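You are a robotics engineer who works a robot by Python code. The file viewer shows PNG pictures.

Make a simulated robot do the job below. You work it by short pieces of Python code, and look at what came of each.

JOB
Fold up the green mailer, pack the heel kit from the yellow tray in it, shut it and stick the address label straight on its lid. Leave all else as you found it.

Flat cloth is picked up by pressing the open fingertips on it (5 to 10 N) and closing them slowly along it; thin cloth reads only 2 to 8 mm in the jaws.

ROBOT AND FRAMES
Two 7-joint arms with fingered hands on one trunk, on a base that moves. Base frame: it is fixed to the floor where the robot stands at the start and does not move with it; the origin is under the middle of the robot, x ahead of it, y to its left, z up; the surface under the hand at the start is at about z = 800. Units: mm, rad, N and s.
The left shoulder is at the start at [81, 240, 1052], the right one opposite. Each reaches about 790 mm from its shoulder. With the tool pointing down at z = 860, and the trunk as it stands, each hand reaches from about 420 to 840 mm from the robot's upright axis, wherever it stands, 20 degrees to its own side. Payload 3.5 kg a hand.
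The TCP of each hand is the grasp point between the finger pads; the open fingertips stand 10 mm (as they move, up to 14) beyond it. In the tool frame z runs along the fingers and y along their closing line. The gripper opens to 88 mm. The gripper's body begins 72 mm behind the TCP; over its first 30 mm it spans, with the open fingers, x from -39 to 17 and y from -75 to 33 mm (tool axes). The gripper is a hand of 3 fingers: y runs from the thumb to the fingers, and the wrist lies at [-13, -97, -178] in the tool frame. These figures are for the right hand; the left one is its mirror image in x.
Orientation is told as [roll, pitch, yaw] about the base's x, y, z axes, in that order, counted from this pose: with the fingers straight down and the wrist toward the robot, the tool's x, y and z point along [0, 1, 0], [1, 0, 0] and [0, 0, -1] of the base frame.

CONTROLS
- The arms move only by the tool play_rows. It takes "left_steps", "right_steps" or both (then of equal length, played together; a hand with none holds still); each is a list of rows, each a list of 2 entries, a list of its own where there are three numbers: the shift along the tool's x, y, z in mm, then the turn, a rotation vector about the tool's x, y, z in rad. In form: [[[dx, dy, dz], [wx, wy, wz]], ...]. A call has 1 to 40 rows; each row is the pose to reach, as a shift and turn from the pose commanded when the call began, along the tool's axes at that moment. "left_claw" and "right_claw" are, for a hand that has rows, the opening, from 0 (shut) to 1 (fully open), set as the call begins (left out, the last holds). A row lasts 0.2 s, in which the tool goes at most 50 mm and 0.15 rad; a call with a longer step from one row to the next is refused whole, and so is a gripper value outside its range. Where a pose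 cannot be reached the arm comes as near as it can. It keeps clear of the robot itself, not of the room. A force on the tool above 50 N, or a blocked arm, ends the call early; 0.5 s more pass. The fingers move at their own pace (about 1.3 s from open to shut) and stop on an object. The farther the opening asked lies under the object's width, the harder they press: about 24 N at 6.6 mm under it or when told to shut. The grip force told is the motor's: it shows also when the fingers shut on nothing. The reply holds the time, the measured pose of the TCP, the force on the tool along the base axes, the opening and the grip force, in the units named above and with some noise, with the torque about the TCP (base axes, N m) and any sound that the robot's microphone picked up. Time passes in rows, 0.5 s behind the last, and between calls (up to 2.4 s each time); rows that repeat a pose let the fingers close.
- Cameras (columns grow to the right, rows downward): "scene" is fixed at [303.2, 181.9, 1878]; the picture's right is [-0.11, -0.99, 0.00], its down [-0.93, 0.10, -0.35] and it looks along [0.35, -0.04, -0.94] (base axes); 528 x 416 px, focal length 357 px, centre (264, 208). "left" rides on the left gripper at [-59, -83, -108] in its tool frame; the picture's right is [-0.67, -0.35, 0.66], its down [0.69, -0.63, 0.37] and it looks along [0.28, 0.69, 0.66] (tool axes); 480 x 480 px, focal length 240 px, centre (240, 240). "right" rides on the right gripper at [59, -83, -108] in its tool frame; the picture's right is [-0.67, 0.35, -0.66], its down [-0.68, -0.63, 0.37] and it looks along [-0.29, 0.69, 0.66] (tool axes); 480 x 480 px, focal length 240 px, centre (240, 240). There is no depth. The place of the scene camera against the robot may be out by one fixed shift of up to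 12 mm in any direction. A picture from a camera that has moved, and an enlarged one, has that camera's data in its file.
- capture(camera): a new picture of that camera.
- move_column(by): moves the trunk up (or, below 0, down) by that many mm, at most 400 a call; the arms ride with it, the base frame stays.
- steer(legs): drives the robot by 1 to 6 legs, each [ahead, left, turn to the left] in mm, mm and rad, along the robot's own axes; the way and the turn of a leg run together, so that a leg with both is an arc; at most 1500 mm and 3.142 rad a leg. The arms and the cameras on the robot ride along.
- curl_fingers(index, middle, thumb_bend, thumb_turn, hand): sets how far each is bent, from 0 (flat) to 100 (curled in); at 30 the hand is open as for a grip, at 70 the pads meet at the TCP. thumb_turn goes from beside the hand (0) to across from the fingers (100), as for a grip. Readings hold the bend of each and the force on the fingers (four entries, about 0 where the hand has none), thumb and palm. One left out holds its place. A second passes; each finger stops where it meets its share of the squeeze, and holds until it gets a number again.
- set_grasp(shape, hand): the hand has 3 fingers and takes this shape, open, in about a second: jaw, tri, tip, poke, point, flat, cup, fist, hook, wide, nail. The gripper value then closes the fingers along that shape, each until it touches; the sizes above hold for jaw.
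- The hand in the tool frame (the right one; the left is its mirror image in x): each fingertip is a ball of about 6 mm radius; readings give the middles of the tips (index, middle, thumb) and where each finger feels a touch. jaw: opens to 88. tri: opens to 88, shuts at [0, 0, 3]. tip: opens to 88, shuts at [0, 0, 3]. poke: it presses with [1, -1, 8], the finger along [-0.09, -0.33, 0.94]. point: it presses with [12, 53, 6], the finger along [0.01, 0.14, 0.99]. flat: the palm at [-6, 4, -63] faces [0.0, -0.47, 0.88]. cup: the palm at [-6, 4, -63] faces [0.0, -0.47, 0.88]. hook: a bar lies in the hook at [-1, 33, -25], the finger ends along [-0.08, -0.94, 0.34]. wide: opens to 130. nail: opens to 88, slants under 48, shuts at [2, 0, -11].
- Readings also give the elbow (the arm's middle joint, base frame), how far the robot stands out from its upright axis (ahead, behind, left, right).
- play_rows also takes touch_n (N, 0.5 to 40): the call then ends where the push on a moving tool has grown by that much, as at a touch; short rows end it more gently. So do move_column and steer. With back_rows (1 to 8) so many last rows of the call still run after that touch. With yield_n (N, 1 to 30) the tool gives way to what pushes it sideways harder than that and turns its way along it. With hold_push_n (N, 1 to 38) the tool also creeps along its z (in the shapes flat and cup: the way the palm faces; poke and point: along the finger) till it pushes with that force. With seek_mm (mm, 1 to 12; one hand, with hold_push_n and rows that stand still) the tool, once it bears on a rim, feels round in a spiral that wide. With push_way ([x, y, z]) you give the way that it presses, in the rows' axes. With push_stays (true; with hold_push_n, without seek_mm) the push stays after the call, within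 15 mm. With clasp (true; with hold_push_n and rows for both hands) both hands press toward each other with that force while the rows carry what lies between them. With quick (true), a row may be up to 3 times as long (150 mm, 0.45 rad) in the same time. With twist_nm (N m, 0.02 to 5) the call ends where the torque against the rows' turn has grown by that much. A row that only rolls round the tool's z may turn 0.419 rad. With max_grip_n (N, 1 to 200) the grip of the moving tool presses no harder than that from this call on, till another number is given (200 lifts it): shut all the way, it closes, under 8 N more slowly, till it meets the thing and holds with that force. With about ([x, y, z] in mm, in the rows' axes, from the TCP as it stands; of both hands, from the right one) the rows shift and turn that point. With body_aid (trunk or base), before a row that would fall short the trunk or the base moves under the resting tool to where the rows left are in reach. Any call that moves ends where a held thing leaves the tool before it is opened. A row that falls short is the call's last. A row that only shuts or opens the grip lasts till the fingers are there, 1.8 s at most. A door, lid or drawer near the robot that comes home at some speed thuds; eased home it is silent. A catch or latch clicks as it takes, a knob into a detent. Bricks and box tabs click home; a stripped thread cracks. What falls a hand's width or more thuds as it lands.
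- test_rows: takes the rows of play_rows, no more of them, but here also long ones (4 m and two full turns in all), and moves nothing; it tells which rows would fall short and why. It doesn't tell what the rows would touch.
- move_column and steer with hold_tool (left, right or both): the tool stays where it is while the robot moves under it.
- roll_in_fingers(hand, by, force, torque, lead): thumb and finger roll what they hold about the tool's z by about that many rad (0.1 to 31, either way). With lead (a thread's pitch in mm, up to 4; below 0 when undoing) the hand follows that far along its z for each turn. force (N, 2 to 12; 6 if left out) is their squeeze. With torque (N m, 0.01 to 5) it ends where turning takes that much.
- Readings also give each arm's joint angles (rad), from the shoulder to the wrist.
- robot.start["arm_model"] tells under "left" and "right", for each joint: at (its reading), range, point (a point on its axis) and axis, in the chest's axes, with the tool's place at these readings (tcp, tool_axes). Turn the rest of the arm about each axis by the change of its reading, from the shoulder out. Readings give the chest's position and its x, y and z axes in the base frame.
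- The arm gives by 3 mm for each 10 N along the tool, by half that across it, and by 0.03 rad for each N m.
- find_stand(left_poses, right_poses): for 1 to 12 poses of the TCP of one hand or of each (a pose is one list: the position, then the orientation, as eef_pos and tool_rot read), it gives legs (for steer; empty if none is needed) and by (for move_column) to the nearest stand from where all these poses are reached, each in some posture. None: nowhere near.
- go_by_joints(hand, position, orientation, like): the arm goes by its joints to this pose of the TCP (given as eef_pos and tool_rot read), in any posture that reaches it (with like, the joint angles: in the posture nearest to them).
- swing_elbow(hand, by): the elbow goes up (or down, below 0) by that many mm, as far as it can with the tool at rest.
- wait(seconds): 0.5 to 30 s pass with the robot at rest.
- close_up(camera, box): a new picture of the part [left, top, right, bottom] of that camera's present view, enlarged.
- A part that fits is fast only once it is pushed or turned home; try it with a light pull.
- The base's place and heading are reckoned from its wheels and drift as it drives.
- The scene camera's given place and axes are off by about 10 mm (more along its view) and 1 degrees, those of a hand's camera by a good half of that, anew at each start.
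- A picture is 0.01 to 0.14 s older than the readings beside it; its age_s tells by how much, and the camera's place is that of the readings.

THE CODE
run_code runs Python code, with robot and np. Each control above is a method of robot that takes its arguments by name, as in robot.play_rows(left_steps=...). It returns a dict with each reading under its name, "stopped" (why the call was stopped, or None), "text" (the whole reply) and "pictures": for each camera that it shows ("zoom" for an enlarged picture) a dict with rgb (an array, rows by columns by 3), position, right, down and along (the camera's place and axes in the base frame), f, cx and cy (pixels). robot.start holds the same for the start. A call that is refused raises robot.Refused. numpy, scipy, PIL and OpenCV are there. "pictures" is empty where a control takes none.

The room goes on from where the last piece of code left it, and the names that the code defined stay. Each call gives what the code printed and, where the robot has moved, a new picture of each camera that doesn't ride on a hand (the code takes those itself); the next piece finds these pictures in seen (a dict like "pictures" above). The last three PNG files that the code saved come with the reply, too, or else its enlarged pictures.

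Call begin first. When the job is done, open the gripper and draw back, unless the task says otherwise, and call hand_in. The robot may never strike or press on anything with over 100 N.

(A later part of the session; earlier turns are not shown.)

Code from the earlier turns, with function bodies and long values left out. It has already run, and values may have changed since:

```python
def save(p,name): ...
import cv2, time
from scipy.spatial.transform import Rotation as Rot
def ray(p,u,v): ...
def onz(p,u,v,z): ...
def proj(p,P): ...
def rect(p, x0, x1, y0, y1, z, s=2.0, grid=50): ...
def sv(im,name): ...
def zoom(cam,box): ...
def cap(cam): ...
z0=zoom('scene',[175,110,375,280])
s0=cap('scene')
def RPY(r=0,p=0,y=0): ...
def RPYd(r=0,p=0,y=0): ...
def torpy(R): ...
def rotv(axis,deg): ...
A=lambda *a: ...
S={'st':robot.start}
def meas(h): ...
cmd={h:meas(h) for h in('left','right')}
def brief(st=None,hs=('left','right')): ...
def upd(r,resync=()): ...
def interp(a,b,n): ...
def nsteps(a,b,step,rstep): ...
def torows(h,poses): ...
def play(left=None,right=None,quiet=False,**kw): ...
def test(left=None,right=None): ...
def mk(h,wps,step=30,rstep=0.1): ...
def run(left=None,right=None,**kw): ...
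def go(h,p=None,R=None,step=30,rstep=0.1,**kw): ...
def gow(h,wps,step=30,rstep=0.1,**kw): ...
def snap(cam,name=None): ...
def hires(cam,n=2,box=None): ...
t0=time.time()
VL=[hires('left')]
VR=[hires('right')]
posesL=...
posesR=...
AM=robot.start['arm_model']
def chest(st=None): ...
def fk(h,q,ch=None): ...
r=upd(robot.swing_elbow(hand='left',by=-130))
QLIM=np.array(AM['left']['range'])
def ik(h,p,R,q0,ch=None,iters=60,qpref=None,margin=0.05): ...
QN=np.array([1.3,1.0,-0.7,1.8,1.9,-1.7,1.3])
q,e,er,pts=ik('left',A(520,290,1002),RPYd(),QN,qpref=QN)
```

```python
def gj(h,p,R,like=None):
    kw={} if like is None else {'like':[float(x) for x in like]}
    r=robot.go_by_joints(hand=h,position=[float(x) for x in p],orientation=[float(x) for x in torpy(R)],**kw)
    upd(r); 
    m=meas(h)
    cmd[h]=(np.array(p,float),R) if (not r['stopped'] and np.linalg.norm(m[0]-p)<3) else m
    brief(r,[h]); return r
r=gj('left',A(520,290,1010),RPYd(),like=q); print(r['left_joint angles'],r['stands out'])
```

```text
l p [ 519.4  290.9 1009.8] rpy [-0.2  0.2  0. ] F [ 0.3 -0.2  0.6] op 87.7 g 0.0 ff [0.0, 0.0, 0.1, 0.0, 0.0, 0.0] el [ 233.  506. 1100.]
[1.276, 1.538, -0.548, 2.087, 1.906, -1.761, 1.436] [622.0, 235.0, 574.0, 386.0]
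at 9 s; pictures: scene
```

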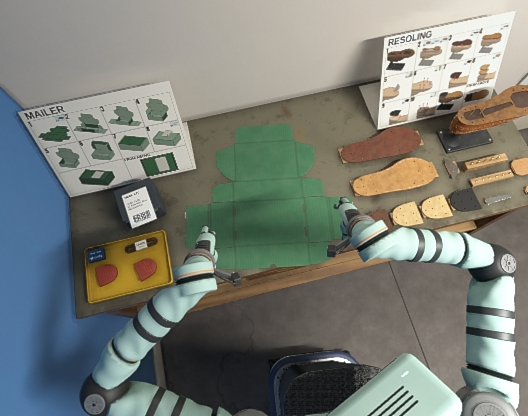

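```python
print(test(left=posesL,right=posesR)['text'])
for a,b in zip(posesL,posesR):
    r=run(left=mk('left',[a]),right=mk('right',[b]))
    upd(robot.wait(seconds=0.5))
    VL.append(hires('left'));VR.append(hires('right'))
def tile(ims,cols=None,scale=1.0):
    ims=[cv2.resize(np.asarray(i).astype(np.uint8),None,fx=scale,fy=scale,interpolation=cv2.INTER_AREA) if scale!=1 else np.asarray(i).astype(np.uint8) for i in ims]
    cols=cols or len(ims); H=max(i.shape[0] for i in ims);W=max(i.shape[1] for i in ims)
    rows=int(np.ceil(len(ims)/cols)); out=np.zeros((rows*H,cols*W,3),np.uint8)
    for k,i in enumerate(ims): out[(k//cols)*H:(k//cols)*H+i.shape[0],(k%cols)*W:(k%cols)*W+i.shape[1]]=i
    return out
sv(tile([rect(v,450,1050,-200,450,802,s=0.7,grid=100) for v in VL[1:]+VR[1:]],4),'a.png')
```

```text
every row is in reach
left fingertips at the last pose, as now bent (base frame): [[540.0, 286.0, 911.0], [552.0, 292.0, 910.0], [496.0, 372.0, 886.0]]
right fingertips at the last pose, as now bent (base frame): [[578.0, -58.0, 912.0], [591.0, -64.0, 911.0], [535.0, -143.0, 887.0]]
  l p [540.  258.7 930.2] rpy [  0.1  -0.2 -30.1] F [ 0.6 -0.3 -0.8] op 87.7 g 0.1 ff [0.0, 0.1, 0.0, 0.1, 0.1, 0.0] el [ 250.  500. 1034.]
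  r p [538.  -41.7 931.2] rpy [-0.3  0.  29.8] F [ 0.4  0.2 -0.4] op 87.7 g 0.0 ff [0.0, 0.1, 0.1, 0.0, 0.1, 0.1] el [ 381. -361. 1012.]
  stopped: None | ["left joints allow a turn about the tool's z of: [1.396, -1.571]", "right joints allow a turn about the tool's z of: [1.92, -1.92]"]
  l p [ 600.6  290.3 1000.6] rpy [ -0.4  20.2 -50.2] F [ 0.8 -0.3  0.5] op 87.7 g 0.1 ff [0.0, 0.0, 0.0, 0.0, 0.0, 0.0] el [ 343.  422. 1088.]
  r p [ 599.9  -51.3 1000.7] rpy [ 0.1 20.1 50.1] F [-0.7  0.3 -0.5] op 87.7 g 0.1 ff [0.0, 0.0, 0.0, 0.1, 0.1, 0.0] el [ 409. -281. 1088.]
  stopped: None | ["left joints allow a turn about the tool's z of: [0.524, -2.618]", "right joints allow a turn about the tool's z of: [1.92, -0.873]"]
   ! right off by [ 0.  -3.1  2.1] 0.002
  l p [ 558.9  200.1 1020.3] rpy [-15.   10.2  -9.9] F [ 0.2 -0.3  0.2] op 87.7 g 0.1 ff [0.0, 0.0, 0.1, 0.0, 0.0, 0.0] el [ 309.  458. 1103.]
  r p [ 560.   -93.1 1022.1] rpy [15.1 10.   9.9] F [0.3 0.  0.3] op 87.7 g 0.0 ff [0.1, 0.0, 0.0, 0.0, 0.1, 0.1] el [ 368. -392. 1093.]
  stopped: None | ["left joints allow a turn about the tool's z of: [1.396, -1.571]", "right joints allow a turn about the tool's z of: [1.396, -1.745]"]
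  l p [520.  330.2 900.3] rpy [  0.  -15.4 -59.9] F [-0.1 -0.1 -0.2] op 87.7 g 0.1 ff [0.0, 0.1, 0.0, 0.0, 0.0, 0.1] el [182. 522. 992.]
  r p [ 558.2 -100.1  900.7] rpy [ -0.1 -14.8  60.1] F [ 0.  -0.2 -0.1] op 87.7 g 0.1 ff [0.0, 0.0, 0.1, 0.0, 0.0, 0.0] el [ 313. -418.  934.]
  stopped: None | ["left joints allow a turn about the tool's z of: [0.873, -2.269]", "right joints allow a turn about the tool's z of: [1.745, -1.745]"]
at 18 s; pictures: scene, a.png
```

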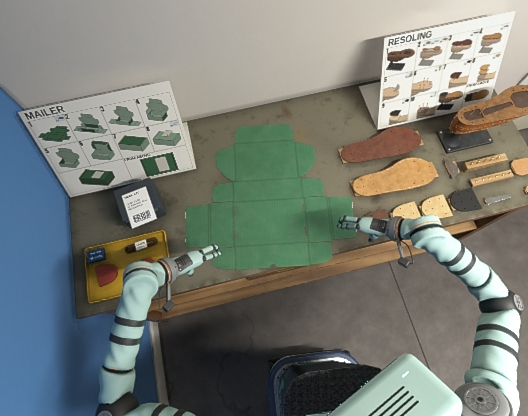

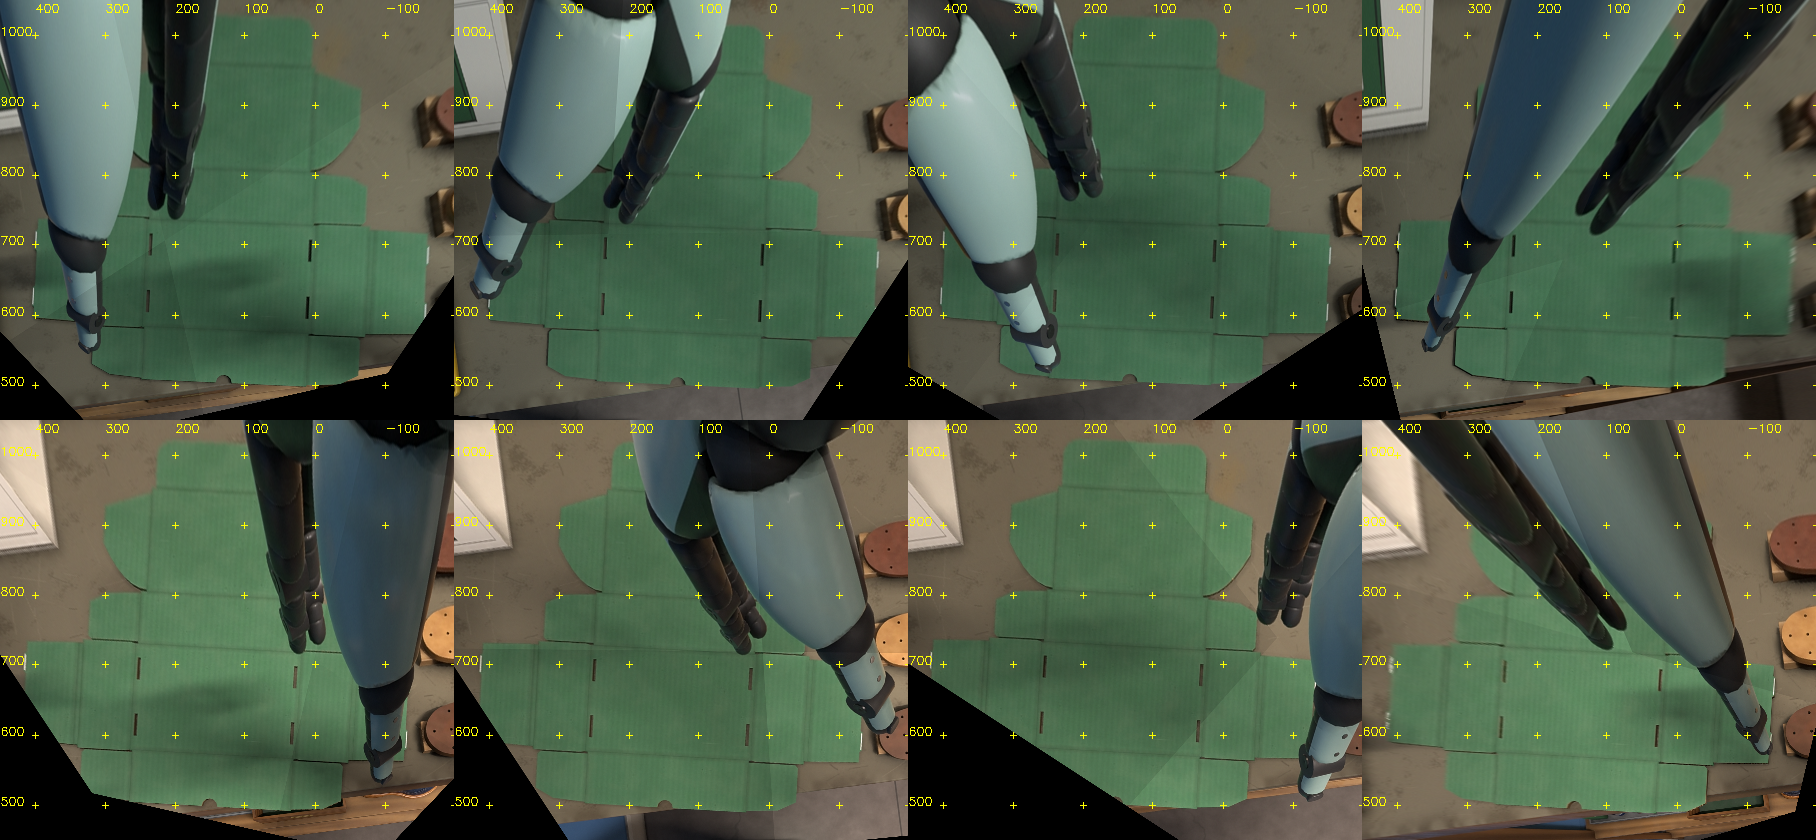

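```python
def shape(h,s):
    r=upd(robot.set_grasp(shape=s,hand=h)); print(s,r[h+'_fingertips'],r[h+'_bend'],r[h+'_opening']); return r
def tips(h,st=None):
    st=st or S['st']; p=np.array(st[h+'_eef_pos']);R=RPY(*st[h+'_tool_rot']); return p+np.array(st[h+'_fingertips'])@R.T
run(left=mk('left',[(A(520,330,920),RPYd(0,0,-45))]),right=mk('right',[(A(600,0,920),RPYd(0,0,30))]))
shape('right','poke')
go('right',A(660,80,830))
def probe(h,d,n=2.0,step=2,**kw):
    p,R=cmd[h]; r=go(h,p+np.array(d,float),R,step=step,touch_n=n,**kw); return r
r=probe('right',[0,0,-35]); print(r['text'])
r=upd(robot.wait(seconds=0.5)); print(tips('right'),r['right_force'])
```

```text
! right off by [-1.4 -2.8  1.1] 0.006
  l p [521.3 331.2 920.2] rpy [  0.1   0.1 -44.9] F [-0.2 -0.8 -0.2] op 87.7 g 0.1 ff [0.0, 0.0, 0.0, 0.1, 0.0, 0.1] el [ 196.  522. 1053.]
  r p [598.6  -2.8 921.1] rpy [-0.3  0.  29.8] F [-0.2  0.   0.2] op 87.7 g 0.0 ff [0.1, 0.0, 0.0, 0.0, 0.1, 0.0] el [ 395. -302. 1003.]
  stopped: None | ["left joints allow a turn about the tool's z of: [1.047, -1.92]", "right joints allow a turn about the tool's z of: [1.745, -1.745]"]
poke [[1.1, 2.9, 2.6], [-7.2, -2.7, -35.1], [11.5, 2.5, -32.1]] [69.0, 90.0, 100.0, 89.0] 0.1
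   ! right off by [-2.3 -2.2 -0.7] 0.003
  r p [657.7  77.8 829.3] rpy [ 0.1  0.2 30. ] F [ 0.6  0.5 -0.2] op 0.1 g 0.0 ff [0.0, 0.1, 0.0, 0.0, 0.0, 0.1] el [ 395. -206.  978.]
  stopped: None | ["right joints allow a turn about the tool's z of: [1.047, -0.873]"]
  r p [659.4  78.6 812.3] rpy [ 0.   0.1 30. ] F [0.9 0.1 0.1] op 0.1 g 0.0 ff [0.3, 0.0, 0.1, 0.1, 0.0, 0.0] el [ 393. -201.  967.]
  stopped: stopped in row 12 (right hand): the force on the tool changed by as much as was asked; the commanded pose now lies on the row's line, as far along as the tool got | ["right joints allow a turn about the tool's z of: [1.047, -0.873]", "stopped in row 12 (right hand): the force on the tool changed by as much as was asked; the commanded pose now lies on the row's line, as far along as the tool got"]
clock: 26.2
left_eef_pos: [519.7, 330.2, 919.7]
left_tool_rot: [0.002, 0.001, -0.784]
left_force: [-0.2, 0.5, -0.1]
left_ft_torque: [0.01, 0.05, 0.01]
left_opening: 87.7
left_grip_force: 0.1
left_shape: jaw
left_bend: [30.0, 30.0, 30.0, 97.0]
left_finger forces: [0.0, 0.1, 0.1, 0.1, 0.0, 0.0]
left_fingertips: [[-5.3, 49.5, 2.1], [8.9, 49.6, 3.0], [0.2, -50.1, 0.6]]
left_joint angles: [0.764, 1.525, -0.304, 1.864, 2.135, -1.311, 0.093]
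left_elbow: [198.6, 526.3, 1055.3]
right_eef_pos: [659.4, 78.6, 812.3]
right_tool_rot: [0.0, 0.001, 0.523]
right_force: [0.9, 0.1, 0.1]
right_ft_torque: [-0.01, 0.03, 0.0]
right_opening: 0.1
right_grip_force: 0.0
right_shape: poke
right_bend: [71.0, 93.0, 100.0, 100.0]
right_finger forces: [0.3, 0.0, 0.1, 0.1, 0.0, 0.0]
right_fingertips: [[2.1, -0.2, 2.9], [-7.1, -2.9, -39.0], [5.5, -2.9, -34.1]]
right_joint angles: [1.485, 0.253, -0.894, 1.049, 1.15, -1.321, 0.864]
right_elbow: [393.3, -201.1, 966.7]
right joints allow a turn about the tool's z of: [1.047, -0.873]
trunk travel left (down, up): [-143.0, 311.0]
robot x, y, heading: [2.3, -1.3, 0.0]
stands out: [699.0, 235.0, 592.0, 301.0]
chest position: [51.6, 1.9, 1059.5]
chest axes: [[0.9666, -0.0004, -0.2564], [0.0, 1.0, -0.0017], [0.2564, 0.0016, 0.9666]]
stopped in row 12 (right hand): the force on the tool changed by as much as was asked; the commanded pose now lies on the row's line, as far along as the tool got
[[658.08  80.32 809.4 ]
 [660.37  71.02 851.3 ]
 [654.07  81.93 846.4 ]] [-0.4, 0.1, 1.5]
at 27 s; pictures: scene
```

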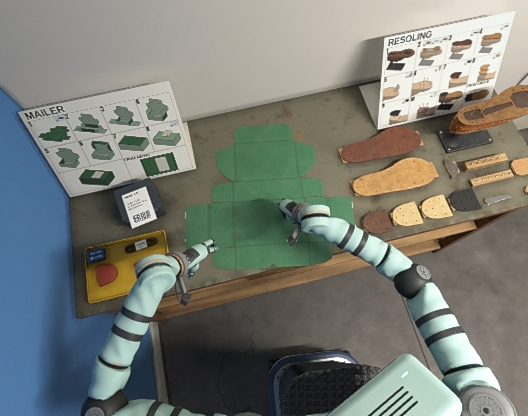

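```python
TP=[]
def tipview(h,name=None):
    t=tips(h)[0]; uv=proj(s0,t); b=[uv[0]-44,uv[1]-35,uv[0]+44,uv[1]+35]
    z=zoom('scene',b); return t,z
def mark(p,Ps,col=(255,0,0),im=None,r=3):
    im=np.ascontiguousarray(np.asarray(p['rgb']).astype(np.uint8).copy()) if im is None else im
    for P in np.atleast_2d(Ps):
        u,v=proj(p,P); cv2.circle(im,(int(u),int(v)),r,col,1)
    return im
t,z=tipview('right'); TP.append((t,z))
vl=hires('left'); vr=hires('right')
sv(mark(z,t),'a.png'); sv(mark(vl,tips('right')),'b.png'); sv(mark(vr,tips('right')),'c.png')
p0=cmd['right'][0].copy()
for dz in(-1,-2,-3):
    r=play(right=[(p0+A(0,0,dz),cmd['right'][1])]*3,quiet=True); print(dz,tips('right')[0],r['right_eef_pos'],r['right_force'],r['right_finger forces'],[l for l in r['text'].split('\n') if 'touch' in l or 'mean' in l])
go('right',A(660,80,830),RPYd(0,0,30))
```

```text
-1 [657.67  80.22 809.3 ] [658.9, 78.5, 812.2] [-0.4, 0.4, 1.4] [2.0, 0.0, 0.0, 0.1, 0.1, 0.0] ['left_mean force: [0.12, 0.19, -0.04]', 'right_mean force: [0.08, 0.58, 2.03]', 'right_touch: [[3.6, 3.0, 8.9], -, -]']
-2 [657.98  80.43 809.31] [659.2, 78.7, 812.2] [0.5, -0.1, 3.5] [4.3, 0.0, 0.0, 0.0, 0.1, 0.0] ['left_mean force: [0.04, -0.08, 0.32]', 'right_mean force: [0.63, 0.32, 3.96]', 'right_touch: [[3.7, 3.1, 8.9], -, -]']
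-3 [657.98  80.43 809.21] [659.2, 78.7, 812.1] [-0.2, -0.4, 7.3] [6.6, 0.0, 0.0, 0.0, 0.0, 0.0] ['left_mean force: [-0.23, -0.11, 0.14]', 'right_mean force: [-0.52, -0.25, 6.07]', 'right_touch: [[4.5, 2.9, 9.6], -, -]']
  r p [659.7  79.8 830.3] rpy [ 0.1  0.  29.9] F [-0.6 -0.6 -0.4] op 0.1 g 0.0 ff [0.1, 0.0, 0.0, 0.0, 0.0, 0.0] el [ 399. -201.  975.]
  stopped: None | ["right joints allow a turn about the tool's z of: [1.047, -0.873]"]
at 30 s; pictures: scene, a.png, b.png, c.png
```

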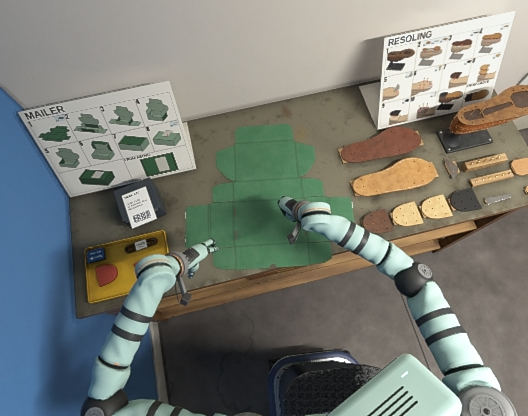

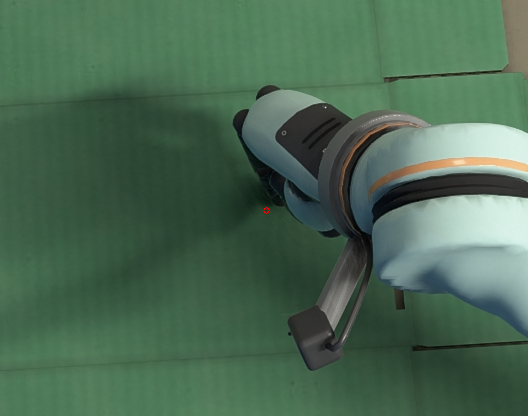

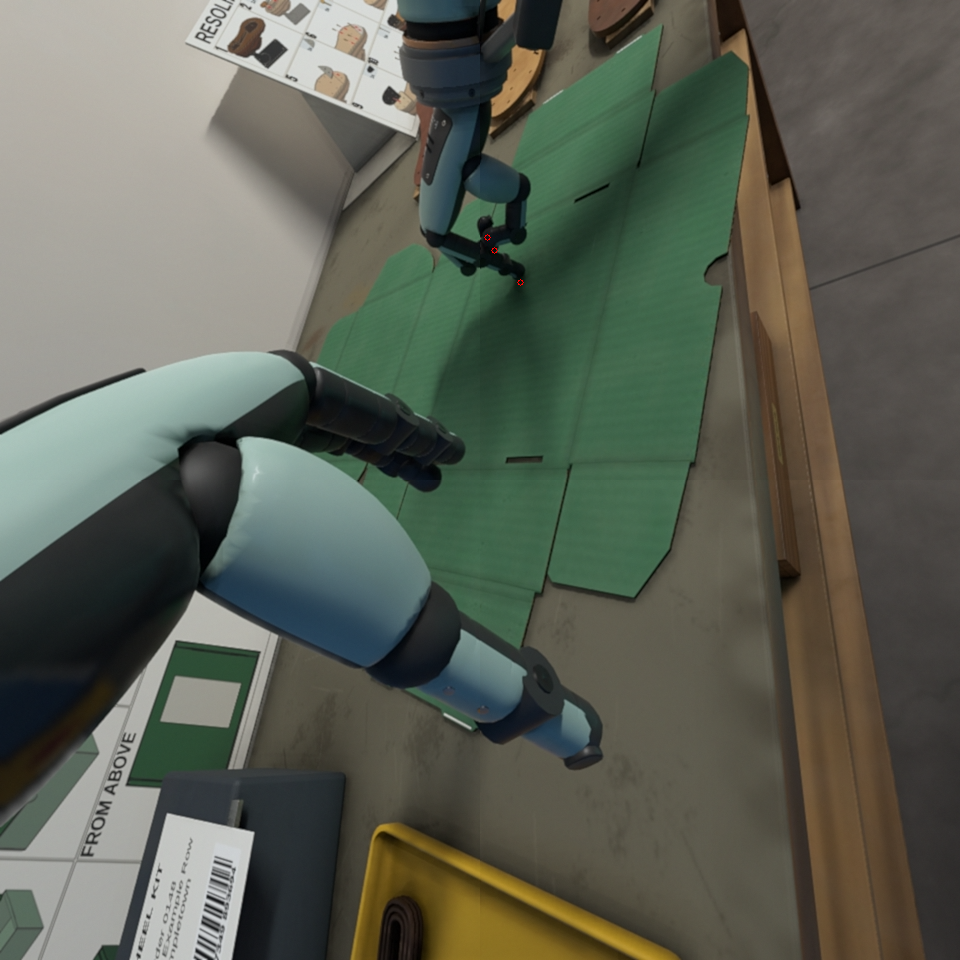

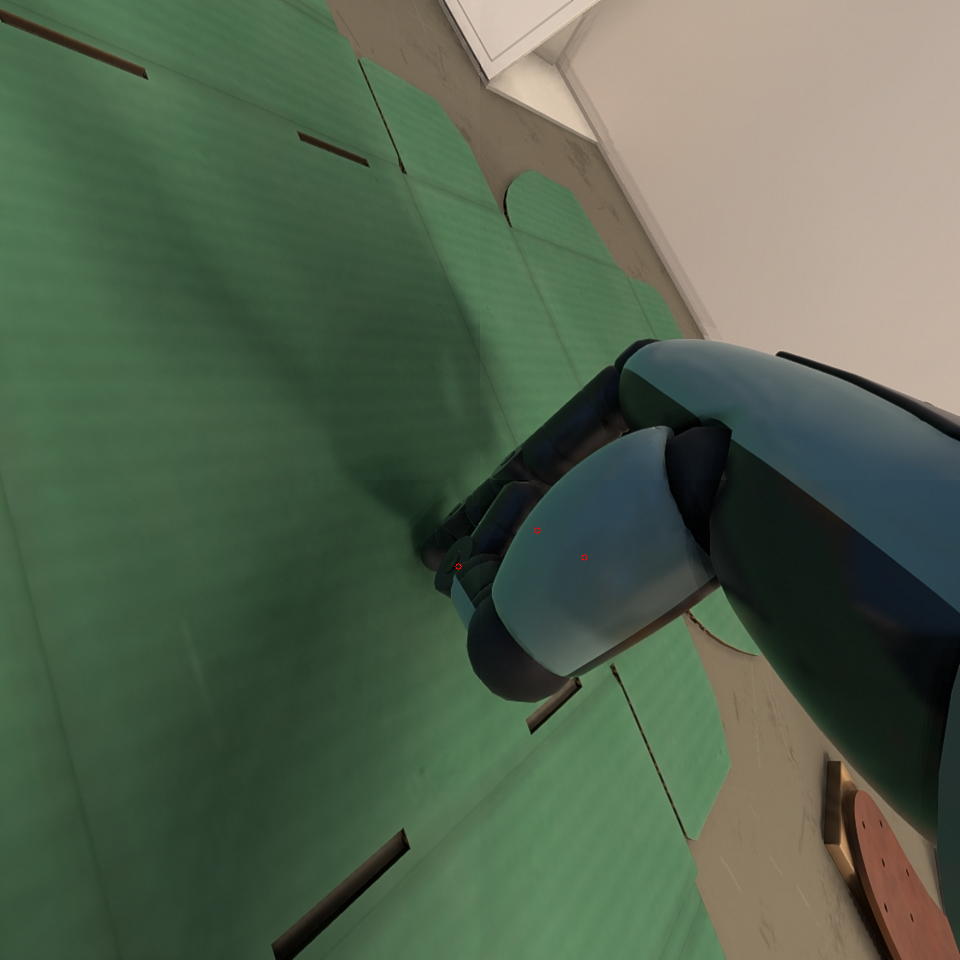

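```python
from scipy.optimize import least_squares
VL.append(vl);VR.append(vr)
ZB=803.3
CAL={'left':np.zeros(6),'right':np.zeros(6),'scene':np.zeros(6)}
def fix(p,c=None,cam=None):
    cam=cam or p.get('cam','scene'); c=CAL[cam] if c is None else c
    M=np.array([p['right'],p['down'],p['along']],float).T
    q=dict(p); q['position']=np.array(p['position'])+M@c[:3]
    M2=M@cv2.Rodrigues(np.array(c[3:6])/1000.)[0]; q['right'],q['down'],q['along']=M2.T
    return q
fpx=[(339,594),(331,750),(777,614),(768,771),(28,521),(16,795),(1097,571),(1082,844),(176,923),(910,856),(930,543),(933,441),(919,171),(245,143),(204,408),(199,511),(539,960),(183,517),(170,815),(926,850),(942,550),(352,376),(790,395),(378,97),(792,112),(335,519),(320,824),(790,541),(776,847)]
F0=np.array([[1000-v/2,400-u/2] for u,v in fpx])
Fuv=np.array([proj(z0,[x,y,800]) for x,y in F0])
def feat(im):
    im=im.astype(np.float32)+1
    g=(im[...,1]-im[...,0])/(im.sum(-1)); l=np.log(im.sum(-1))
    return np.dstack([g*6,l*0.7]).astype(np.float32)
def match(views,win,thr=0.75):
    obs=[]; zs=fix(z0,cam='scene')
    for k,uv in enumerate(Fuv):
        P=onz(zs,*uv,ZB); hw=22 if k<4 else 14
        T=feat(rect(zs,P[0]-hw,P[0]+hw,P[1]-hw,P[1]+hw,ZB,s=2,grid=0))
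        for i,v in enumerate(views):
            vf=fix(v); u=proj(vf,P)
            if not(15<u[0]<v['rgb'].shape[1]-15 and 15<u[1]<v['rgb'].shape[0]-15): continue
            I=feat(rect(vf,P[0]-hw-win,P[0]+hw+win,P[1]-hw-win,P[1]+hw+win,ZB,s=2,grid=0))
            m=cv2.matchTemplate(I,T,cv2.TM_CCOEFF_NORMED); _,mx,_,loc=cv2.minMaxLoc(m)
            if mx>thr and 0<loc[0]<m.shape[1]-1 and 0<loc[1]<m.shape[0]-1:
                Q=P+A(win-loc[1]/2,win-loc[0]/2,0); obs.append((k,i,proj(vf,Q),mx))
    return obs
views=VL+VR
def BA(obs):
    def res(x):
        c={'left':x[0:6],'right':x[6:12],'scene':x[12:18]}
        zs=fix(z0,c['scene']); P=[onz(zs,*uv,ZB) for uv in Fuv]
        vf=[fix(v,c[v['cam']]+np.r_[x[18+6*i:24+6*i]]) for i,v in enumerate(views)]
        o=[]
        for k,i,uv,mx in obs:
            d=np.linalg.norm(P[k]-vf[i]['position']); o+=list((proj(vf[i],P[k])-uv)*d/vf[i]['f']/0.7)
        pr=np.r_[x[:12]/np.tile([6,6,6,12,12,12],2),x[12:18]/np.array([12,12,18,18,18,18]),x[18:]/np.tile([.5,.5,.5,2,2,2],len(views))]
        return np.r_[o,pr]
    x0=np.r_[CAL['left'],CAL['right'],CAL['scene'],np.zeros(6*len(views))]
    s=least_squares(res,x0,loss='soft_l1',max_nfev=30)
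    CAL['left'],CAL['right'],CAL['scene']=s.x[0:6],s.x[6:12],s.x[12:18]
    rr=s.fun[:2*len(obs)]*0.7; print(len(obs),'median',np.median(np.abs(rr)),'90%',np.percentile(np.abs(rr),90),CAL)
obs=match(views,30,0.8); BA(obs)
obs=match(views,6,0.75); BA(obs)
sv(tile([rect(fix(v),450,1050,-200,450,ZB,s=0.7,grid=100) for v in VL[1:5]+VR[1:5]],4),'a.png')
sv(mark(fix(TP[0][1]),TP[0][0]),'b.png')
```

```text
196 median 0.20381726191459393 90% 0.5867759705430009 {'left': array([ 0.41,  4.1 ,  6.46, -2.61, -1.47,  7.5 ]), 'right': array([ 5.84,  6.65,  8.57,  4.92, -2.86, -4.84]), 'scene': array([  6.23,   4.32,  -3.86,  -2.23, -12.25,   3.3 ])}
206 median 0.18815403110177692 90% 0.5937414246638831 {'left': array([ 0.6 ,  4.35,  5.91, -3.44, -1.9 ,  6.73]), 'right': array([ 5.99,  6.9 ,  8.51,  6.58, -3.95, -5.91]), 'scene': array([  7.59,   4.39,  -4.86,  -2.44, -13.79,   2.02])}
at 30 s; pictures: a.png, b.png
```

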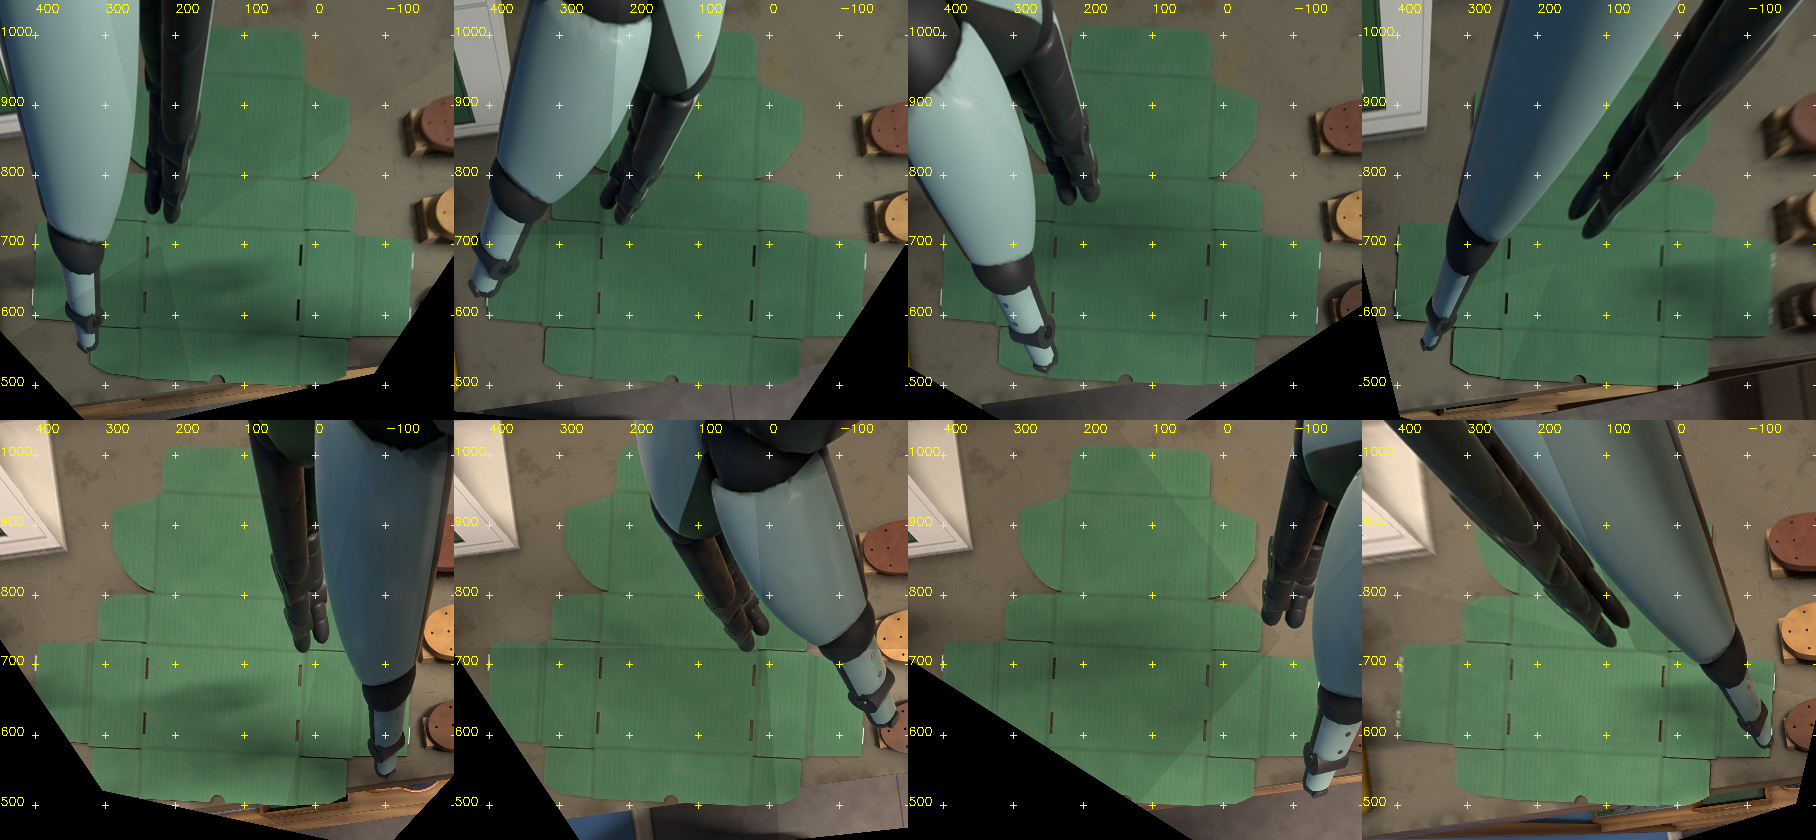

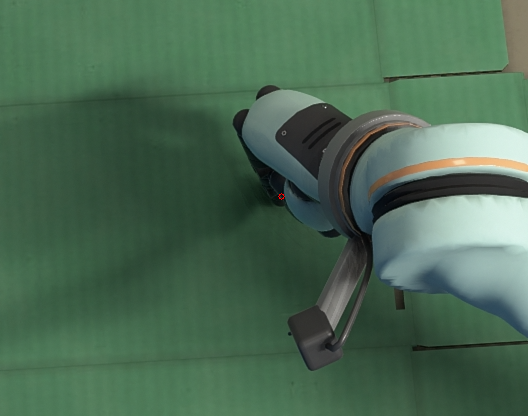

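```python
zs=fix(z0,cam='scene'); FP=np.array([onz(zs,*uv,ZB) for uv in Fuv]); print(FP[:4])
c=FP[:4].mean(0); dv=(FP[0]+FP[1]-FP[2]-FP[3]); yaw=np.arctan2(-dv[0],dv[1]); print(c,np.degrees(yaw))
BX={'c':A(c[0],c[1],0),'yaw':yaw}
def Rz(a): return Rot.from_euler('z',a).as_matrix()
def B(u,v,z): return BX['c']+Rz(BX['yaw'])@A(u,v,0)+A(0,0,z)
def BR(R): return Rz(BX['yaw'])@R
def toB(P): return (np.asarray(P)-BX['c'])@Rz(BX['yaw'])
def inB(p):
    q=dict(p); q['position']=toB(p['position'])
    for k in('right','down','along'): q[k]=np.array(p[k])@Rz(BX['yaw'])
    return q
sv(rect(inB(zs),-170,380,-290,290,ZB,s=2.5,grid=50),'a.png')
sv(rect(inB(fix(VL[5])),-170,120,-10,290,ZB,s=4,grid=25),'b.png')
```

```text
[[695.28 239.67 803.3 ]
 [617.28 243.45 803.3 ]
 [684.85  21.05 803.3 ]
 [606.57  25.29 803.3 ]]
[650.99 132.37 803.3 ] -2.7705587041263446
at 30 s; pictures: a.png, b.png
```

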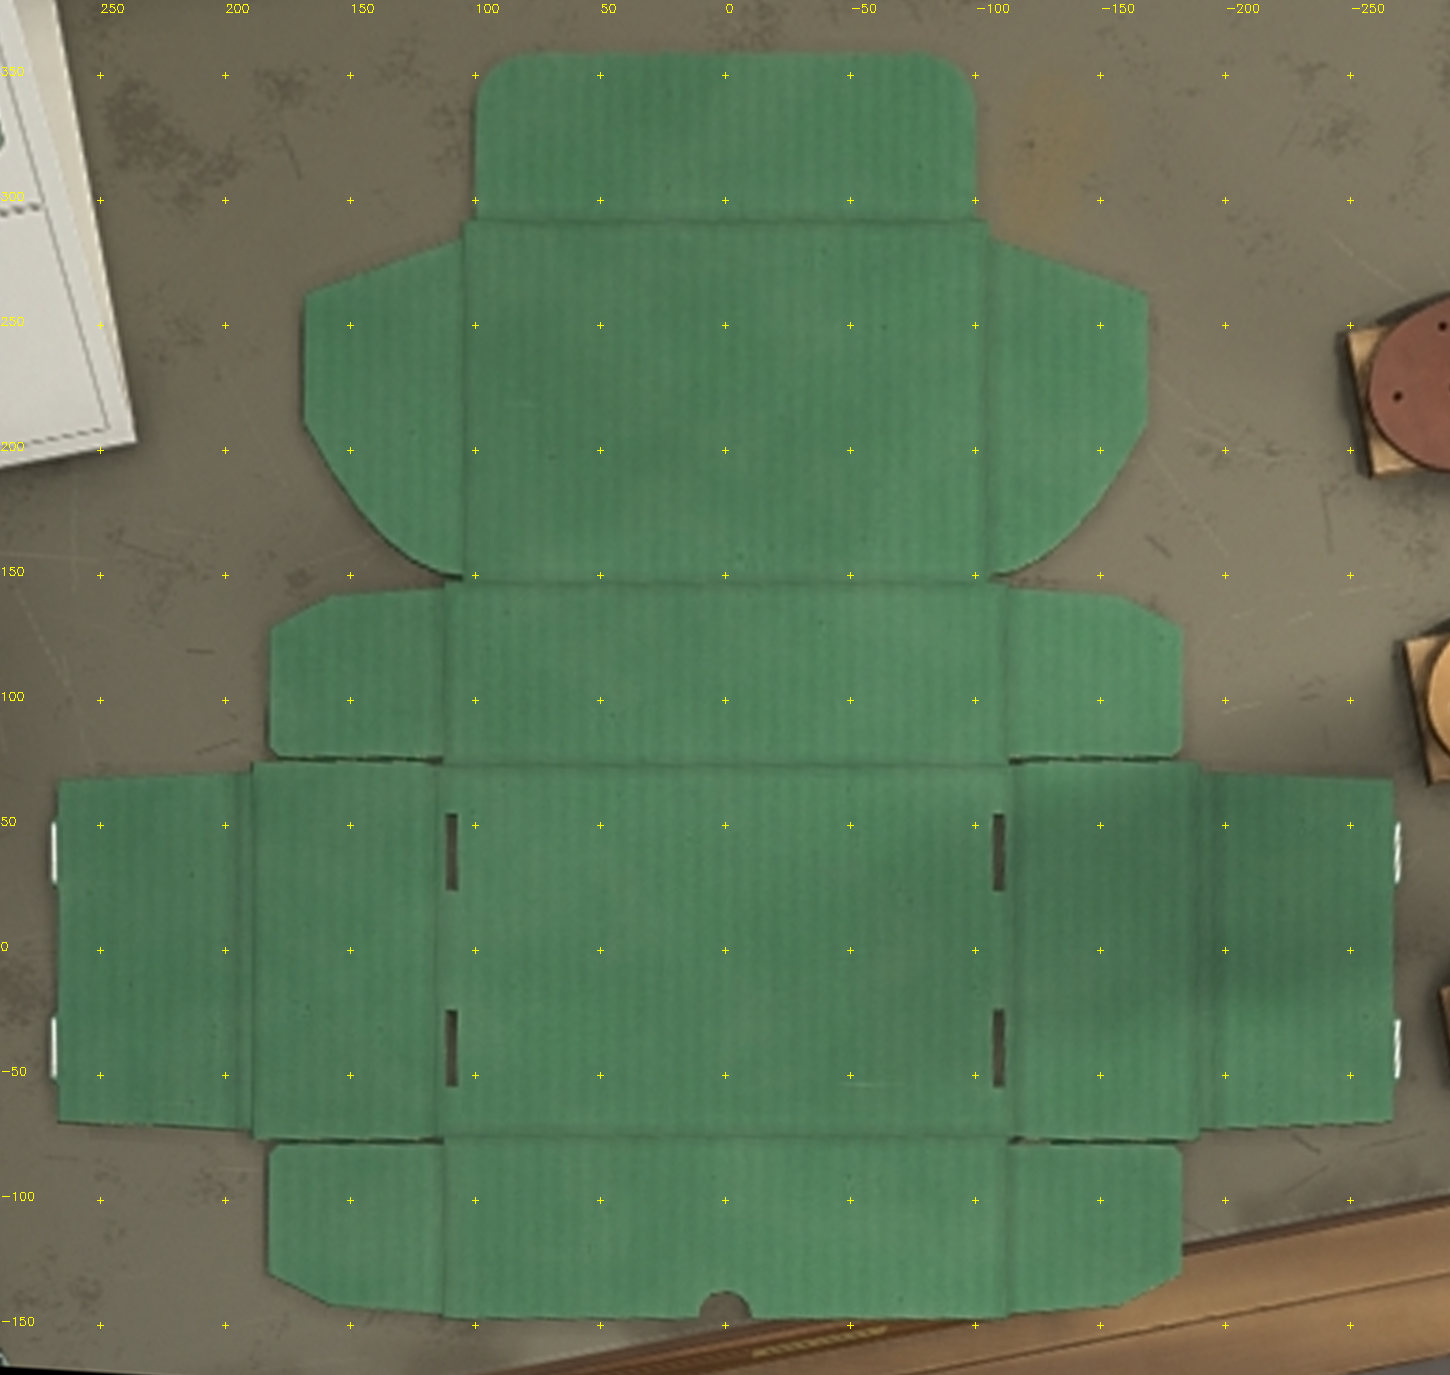

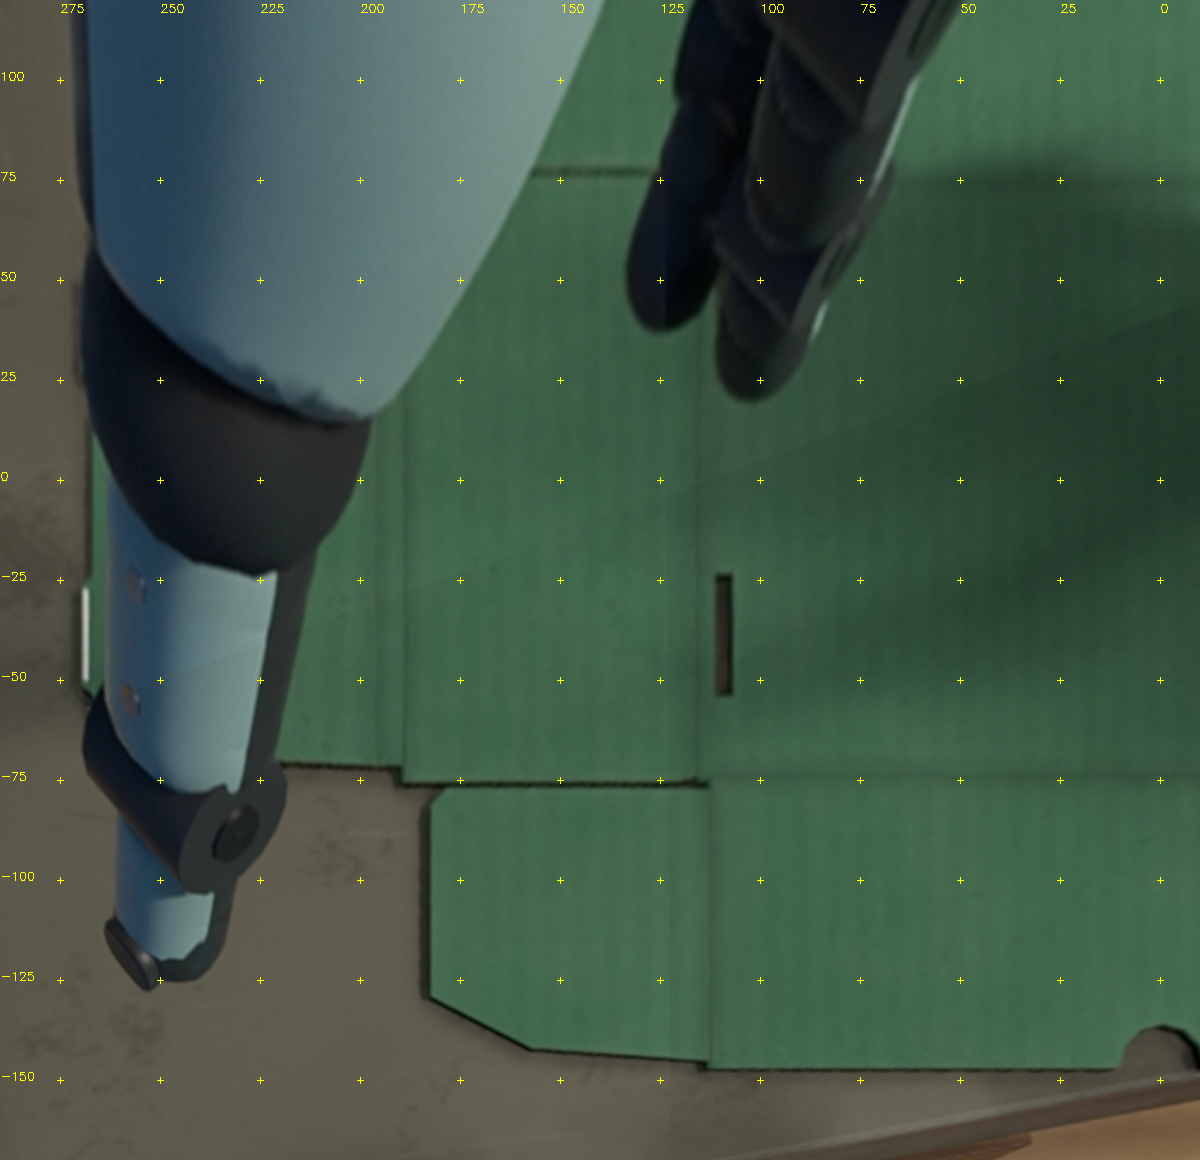

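```python
def Z(box,cam='scene'):
    p=zoom(cam,box); p['cam']=cam; return fix(p)
def zat(P,w=88,cam='scene'):
    base=fix(s0) if cam=='scene' else fix(dict(cap(cam),cam=cam))
    W,H=(528,416) if cam=='scene' else (480,480)
    uv=proj(base,P); h=int(round(w*H/W))
    l=int(np.clip(uv[0]-w/2,0,W-w));t=int(np.clip(uv[1]-h/2,0,H-h))
    return Z([l,t,l+w,t+h],cam)
def inT(p,h):
    # frame whose x = tool z, y = tool y(-), z = tool x ; for rectifying the hand's plane
    P,R=meas(h); M=np.stack([R[:,1],R[:,2],R[:,0]],1)
    q=dict(p); q['position']=(np.array(p['position'])-P)@M
    for k in('right','down','along'): q[k]=np.array(p[k])@M
    return q
go('left',A(480,360,960),RPYd(0,0,-30))
tgt=(A(520,20,980),RPYd(90,0,0)); print(test(right=[tgt])['text'])
r=go('right',*tgt)
ims=[]
for s,cl in[('jaw',1),('jaw',0),('point',None),('flat',None),('nail',0.45),('nail',0)]:
    if S['st']['right_shape']!=s: shape('right',s)
    if cl is not None: r=play(right=[cmd['right']]*8,right_claw=cl,quiet=True); print(s,cl,r['right_fingertips'],r['right_bend'],r['right_opening'])
    z=zat(A(490,-40,980),110); ims.append(rect(inT(z,'right'),-130,110,-200,40,0,s=2.4,grid=20))
sv(tile(ims,3),'a.png')
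```

```text
! left off by [ 2.5 -2.8 -0.6] 0.003
  l p [482.5 357.2 959.4] rpy [  0.1  -0.1 -30. ] F [0.4 1.3 0.3] op 87.7 g 0.1 ff [0.0, 0.0, 0.0, 0.0, 0.0, 0.0] el [ 133.  499. 1200.]
  stopped: None | ["left joints allow a turn about the tool's z of: [1.047, -0.524]"]
every row is in reach
right fingertips at the last pose, as now bent (base frame): [[519.0, 22.0, 982.0], [516.0, -20.0, 973.0], [516.0, -15.0, 985.0]]
  r p [520.1  19.1 980.5] rpy [89.8  0.1 -0.1] F [-0.6  0.7  0.4] op 0.1 g 0.1 ff [0.0, 0.0, 0.0, 0.0, 0.0, 0.0] el [ 246. -309.  800.]
  stopped: None | ["right joints allow a turn about the tool's z of: [2.094, -0.524]"]
jaw [[4.6, 46.5, 3.2], [-9.5, 46.2, 4.4], [-0.2, -46.9, 2.6]] [32.0, 33.0, 33.0, 98.0] 80.9
jaw 1 [[4.7, 49.9, 2.6], [-9.3, 50.1, 3.0], [0.0, -49.1, 1.2]] [30.0, 30.0, 34.0, 98.0] 82.8
jaw 0 [[4.9, -1.0, 2.0], [-10.4, -1.3, 2.1], [-1.1, 1.2, 0.6]] [72.0, 72.0, 76.0, 100.0] 0.0
point [[12.3, 53.9, 0.2], [-7.7, -5.5, -46.0], [16.0, 28.7, -23.4]] [27.0, 98.0, 100.0, 59.0] 0.0
flat [[10.1, 78.7, -19.8], [-8.9, 81.9, -9.3], [34.0, 47.2, -39.8]] [2.0, 6.0, 73.0, 17.0] 80.7
nail [[-1.0, 51.9, 1.2], [-7.1, -2.0, -37.2], [7.8, -43.1, 3.6]] [28.0, 91.0, 32.0, 91.0] 84.0
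nail 0.45 [[0.9, 26.1, -10.0], [-8.4, -3.1, -40.0], [0.1, -25.9, -11.5]] [59.0, 93.0, 39.0, 100.0] 40.2
nail 0 [[3.6, 2.1, -11.8], [-6.9, -2.0, -48.0], [1.8, -5.2, -11.4]] [77.0, 100.0, 55.0, 100.0] 0.0
at 52 s; pictures: scene, a.png
```

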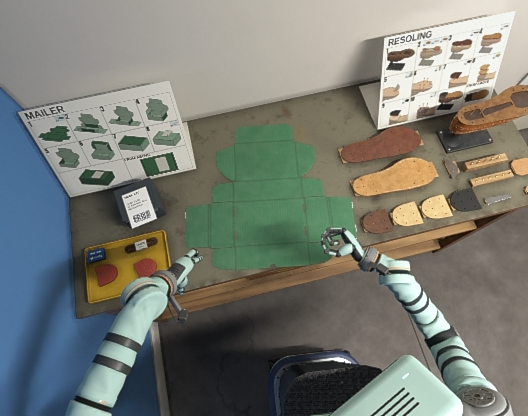

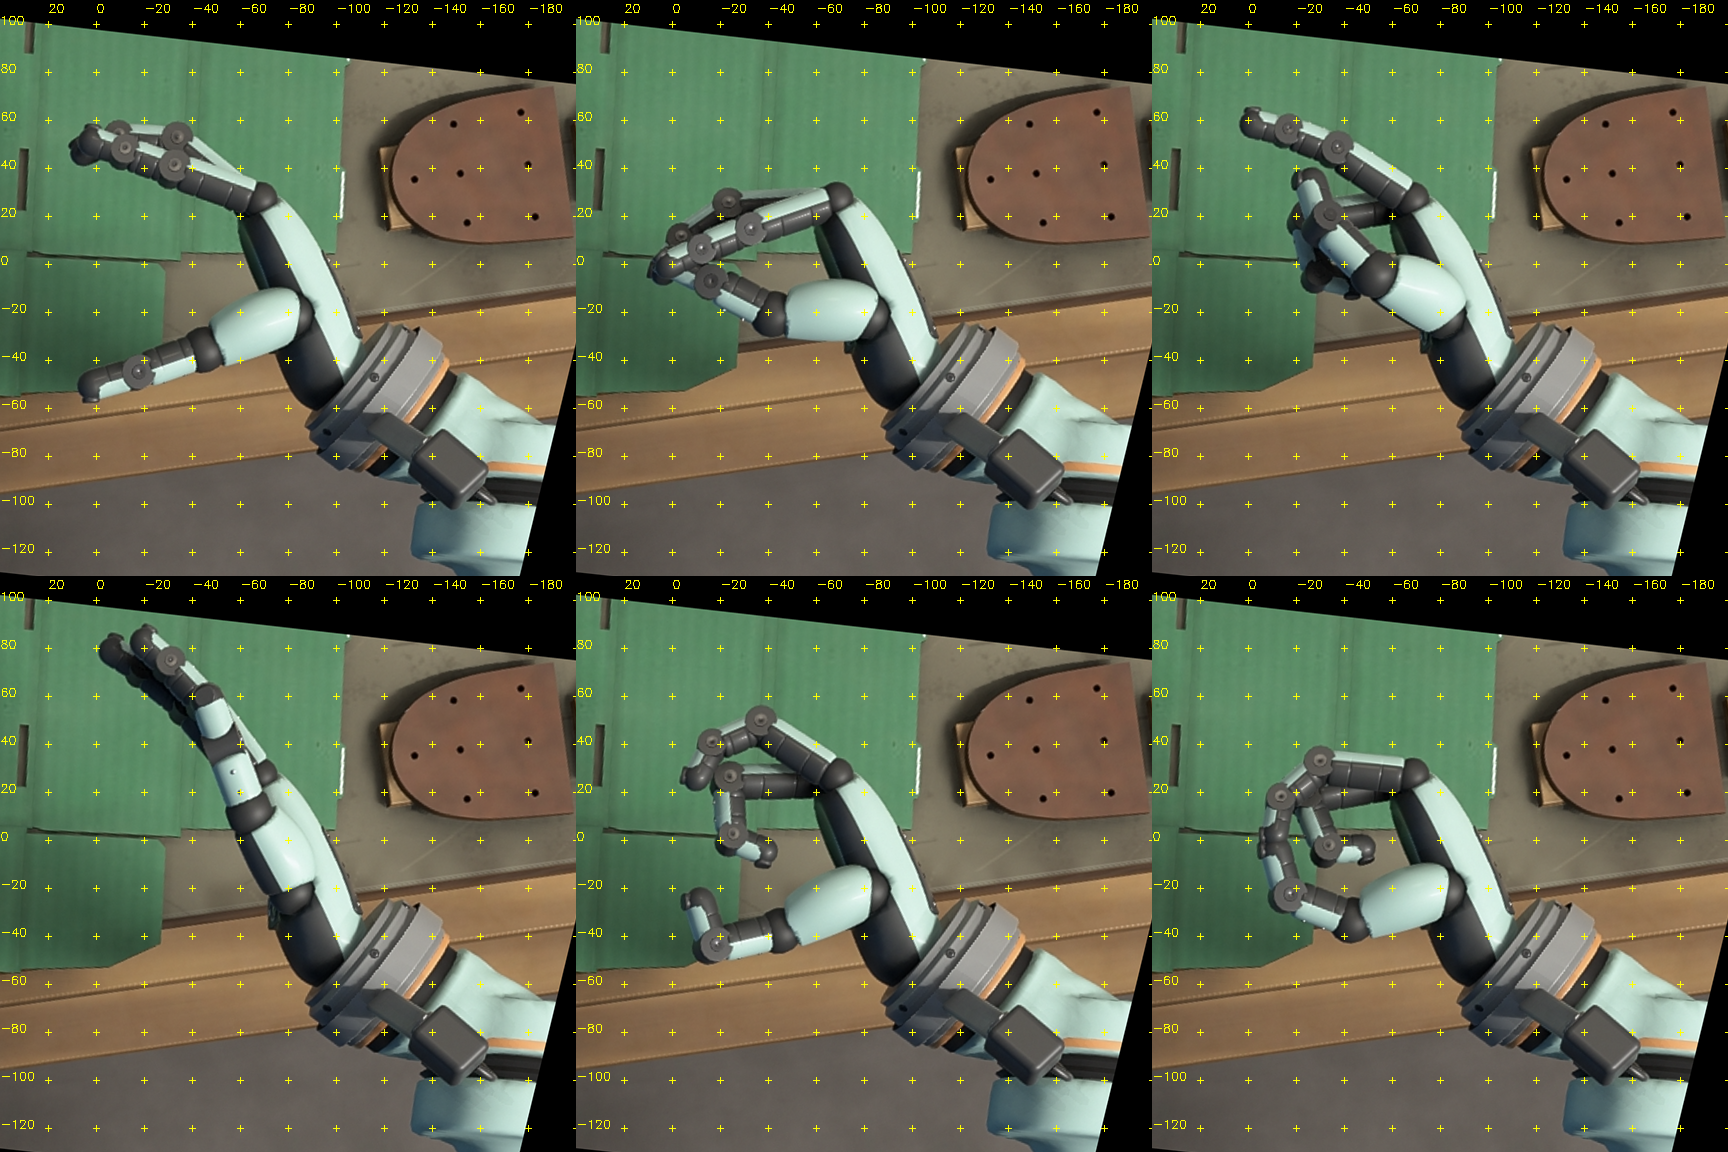

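```python
go('right',A(500,-80,960),RPYd(0,0,30))
print(S['st']['left_joint angles'],S['st']['right_joint angles'])
r=upd(robot.move_column(by=100),('left','right')); brief(); print(r['chest position'],r['chest axes'],r['trunk travel left (down, up)'],r['stands out'],r['left_joint angles'],r['right_joint angles'])
```

```text
r p [500.  -80.5 959.2] rpy [ 0.   0.1 29.9] F [ 0.  -1.1 -0.4] op 0.0 g 24.0 ff [0.1, 0.0, 0.0, 0.0, 0.0, 0.0] el [ 359. -403. 1034.]
  stopped: None | ["right joints allow a turn about the tool's z of: [1.92, -1.745]"]
[0.443, 2.089, -0.239, 2.004, 2.344, -0.799, 0.019] [1.431, 0.965, -0.738, 2.138, 1.73, -1.834, 1.431]
  l p [ 481.2  360.1 1057.6] rpy [  0.1   0.3 -29.9] F [-0.6 -0.5  0.6] op 87.7 g 0.0 ff [0.0, 0.1, 0.0, 0.0, 0.0, 0.0] el [ 138.  529. 1198.]
  r p [ 500.6  -81.2 1057.7] rpy [-0.1  0.1 30.2] F [ 1.1 -0.5  0.2] op 0.0 g 23.8 ff [0.1, 0.0, 0.0, 0.0, 0.0, 0.1] el [ 318. -406. 1197.]
[10.0, 0.4, 1166.7] [[0.9926, -0.0001, -0.1218], [0.0, 1.0, -0.0009], [0.1218, 0.0009, 0.9926]] [-243.0, 211.0] [545.0, 230.0, 595.0, 468.0] [0.696, 1.618, -0.375, 1.885, 2.061, -1.25, 0.321] [1.489, 1.007, -1.044, 1.986, 1.644, -1.484, 1.25]
at 60 s; pictures: scene
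```

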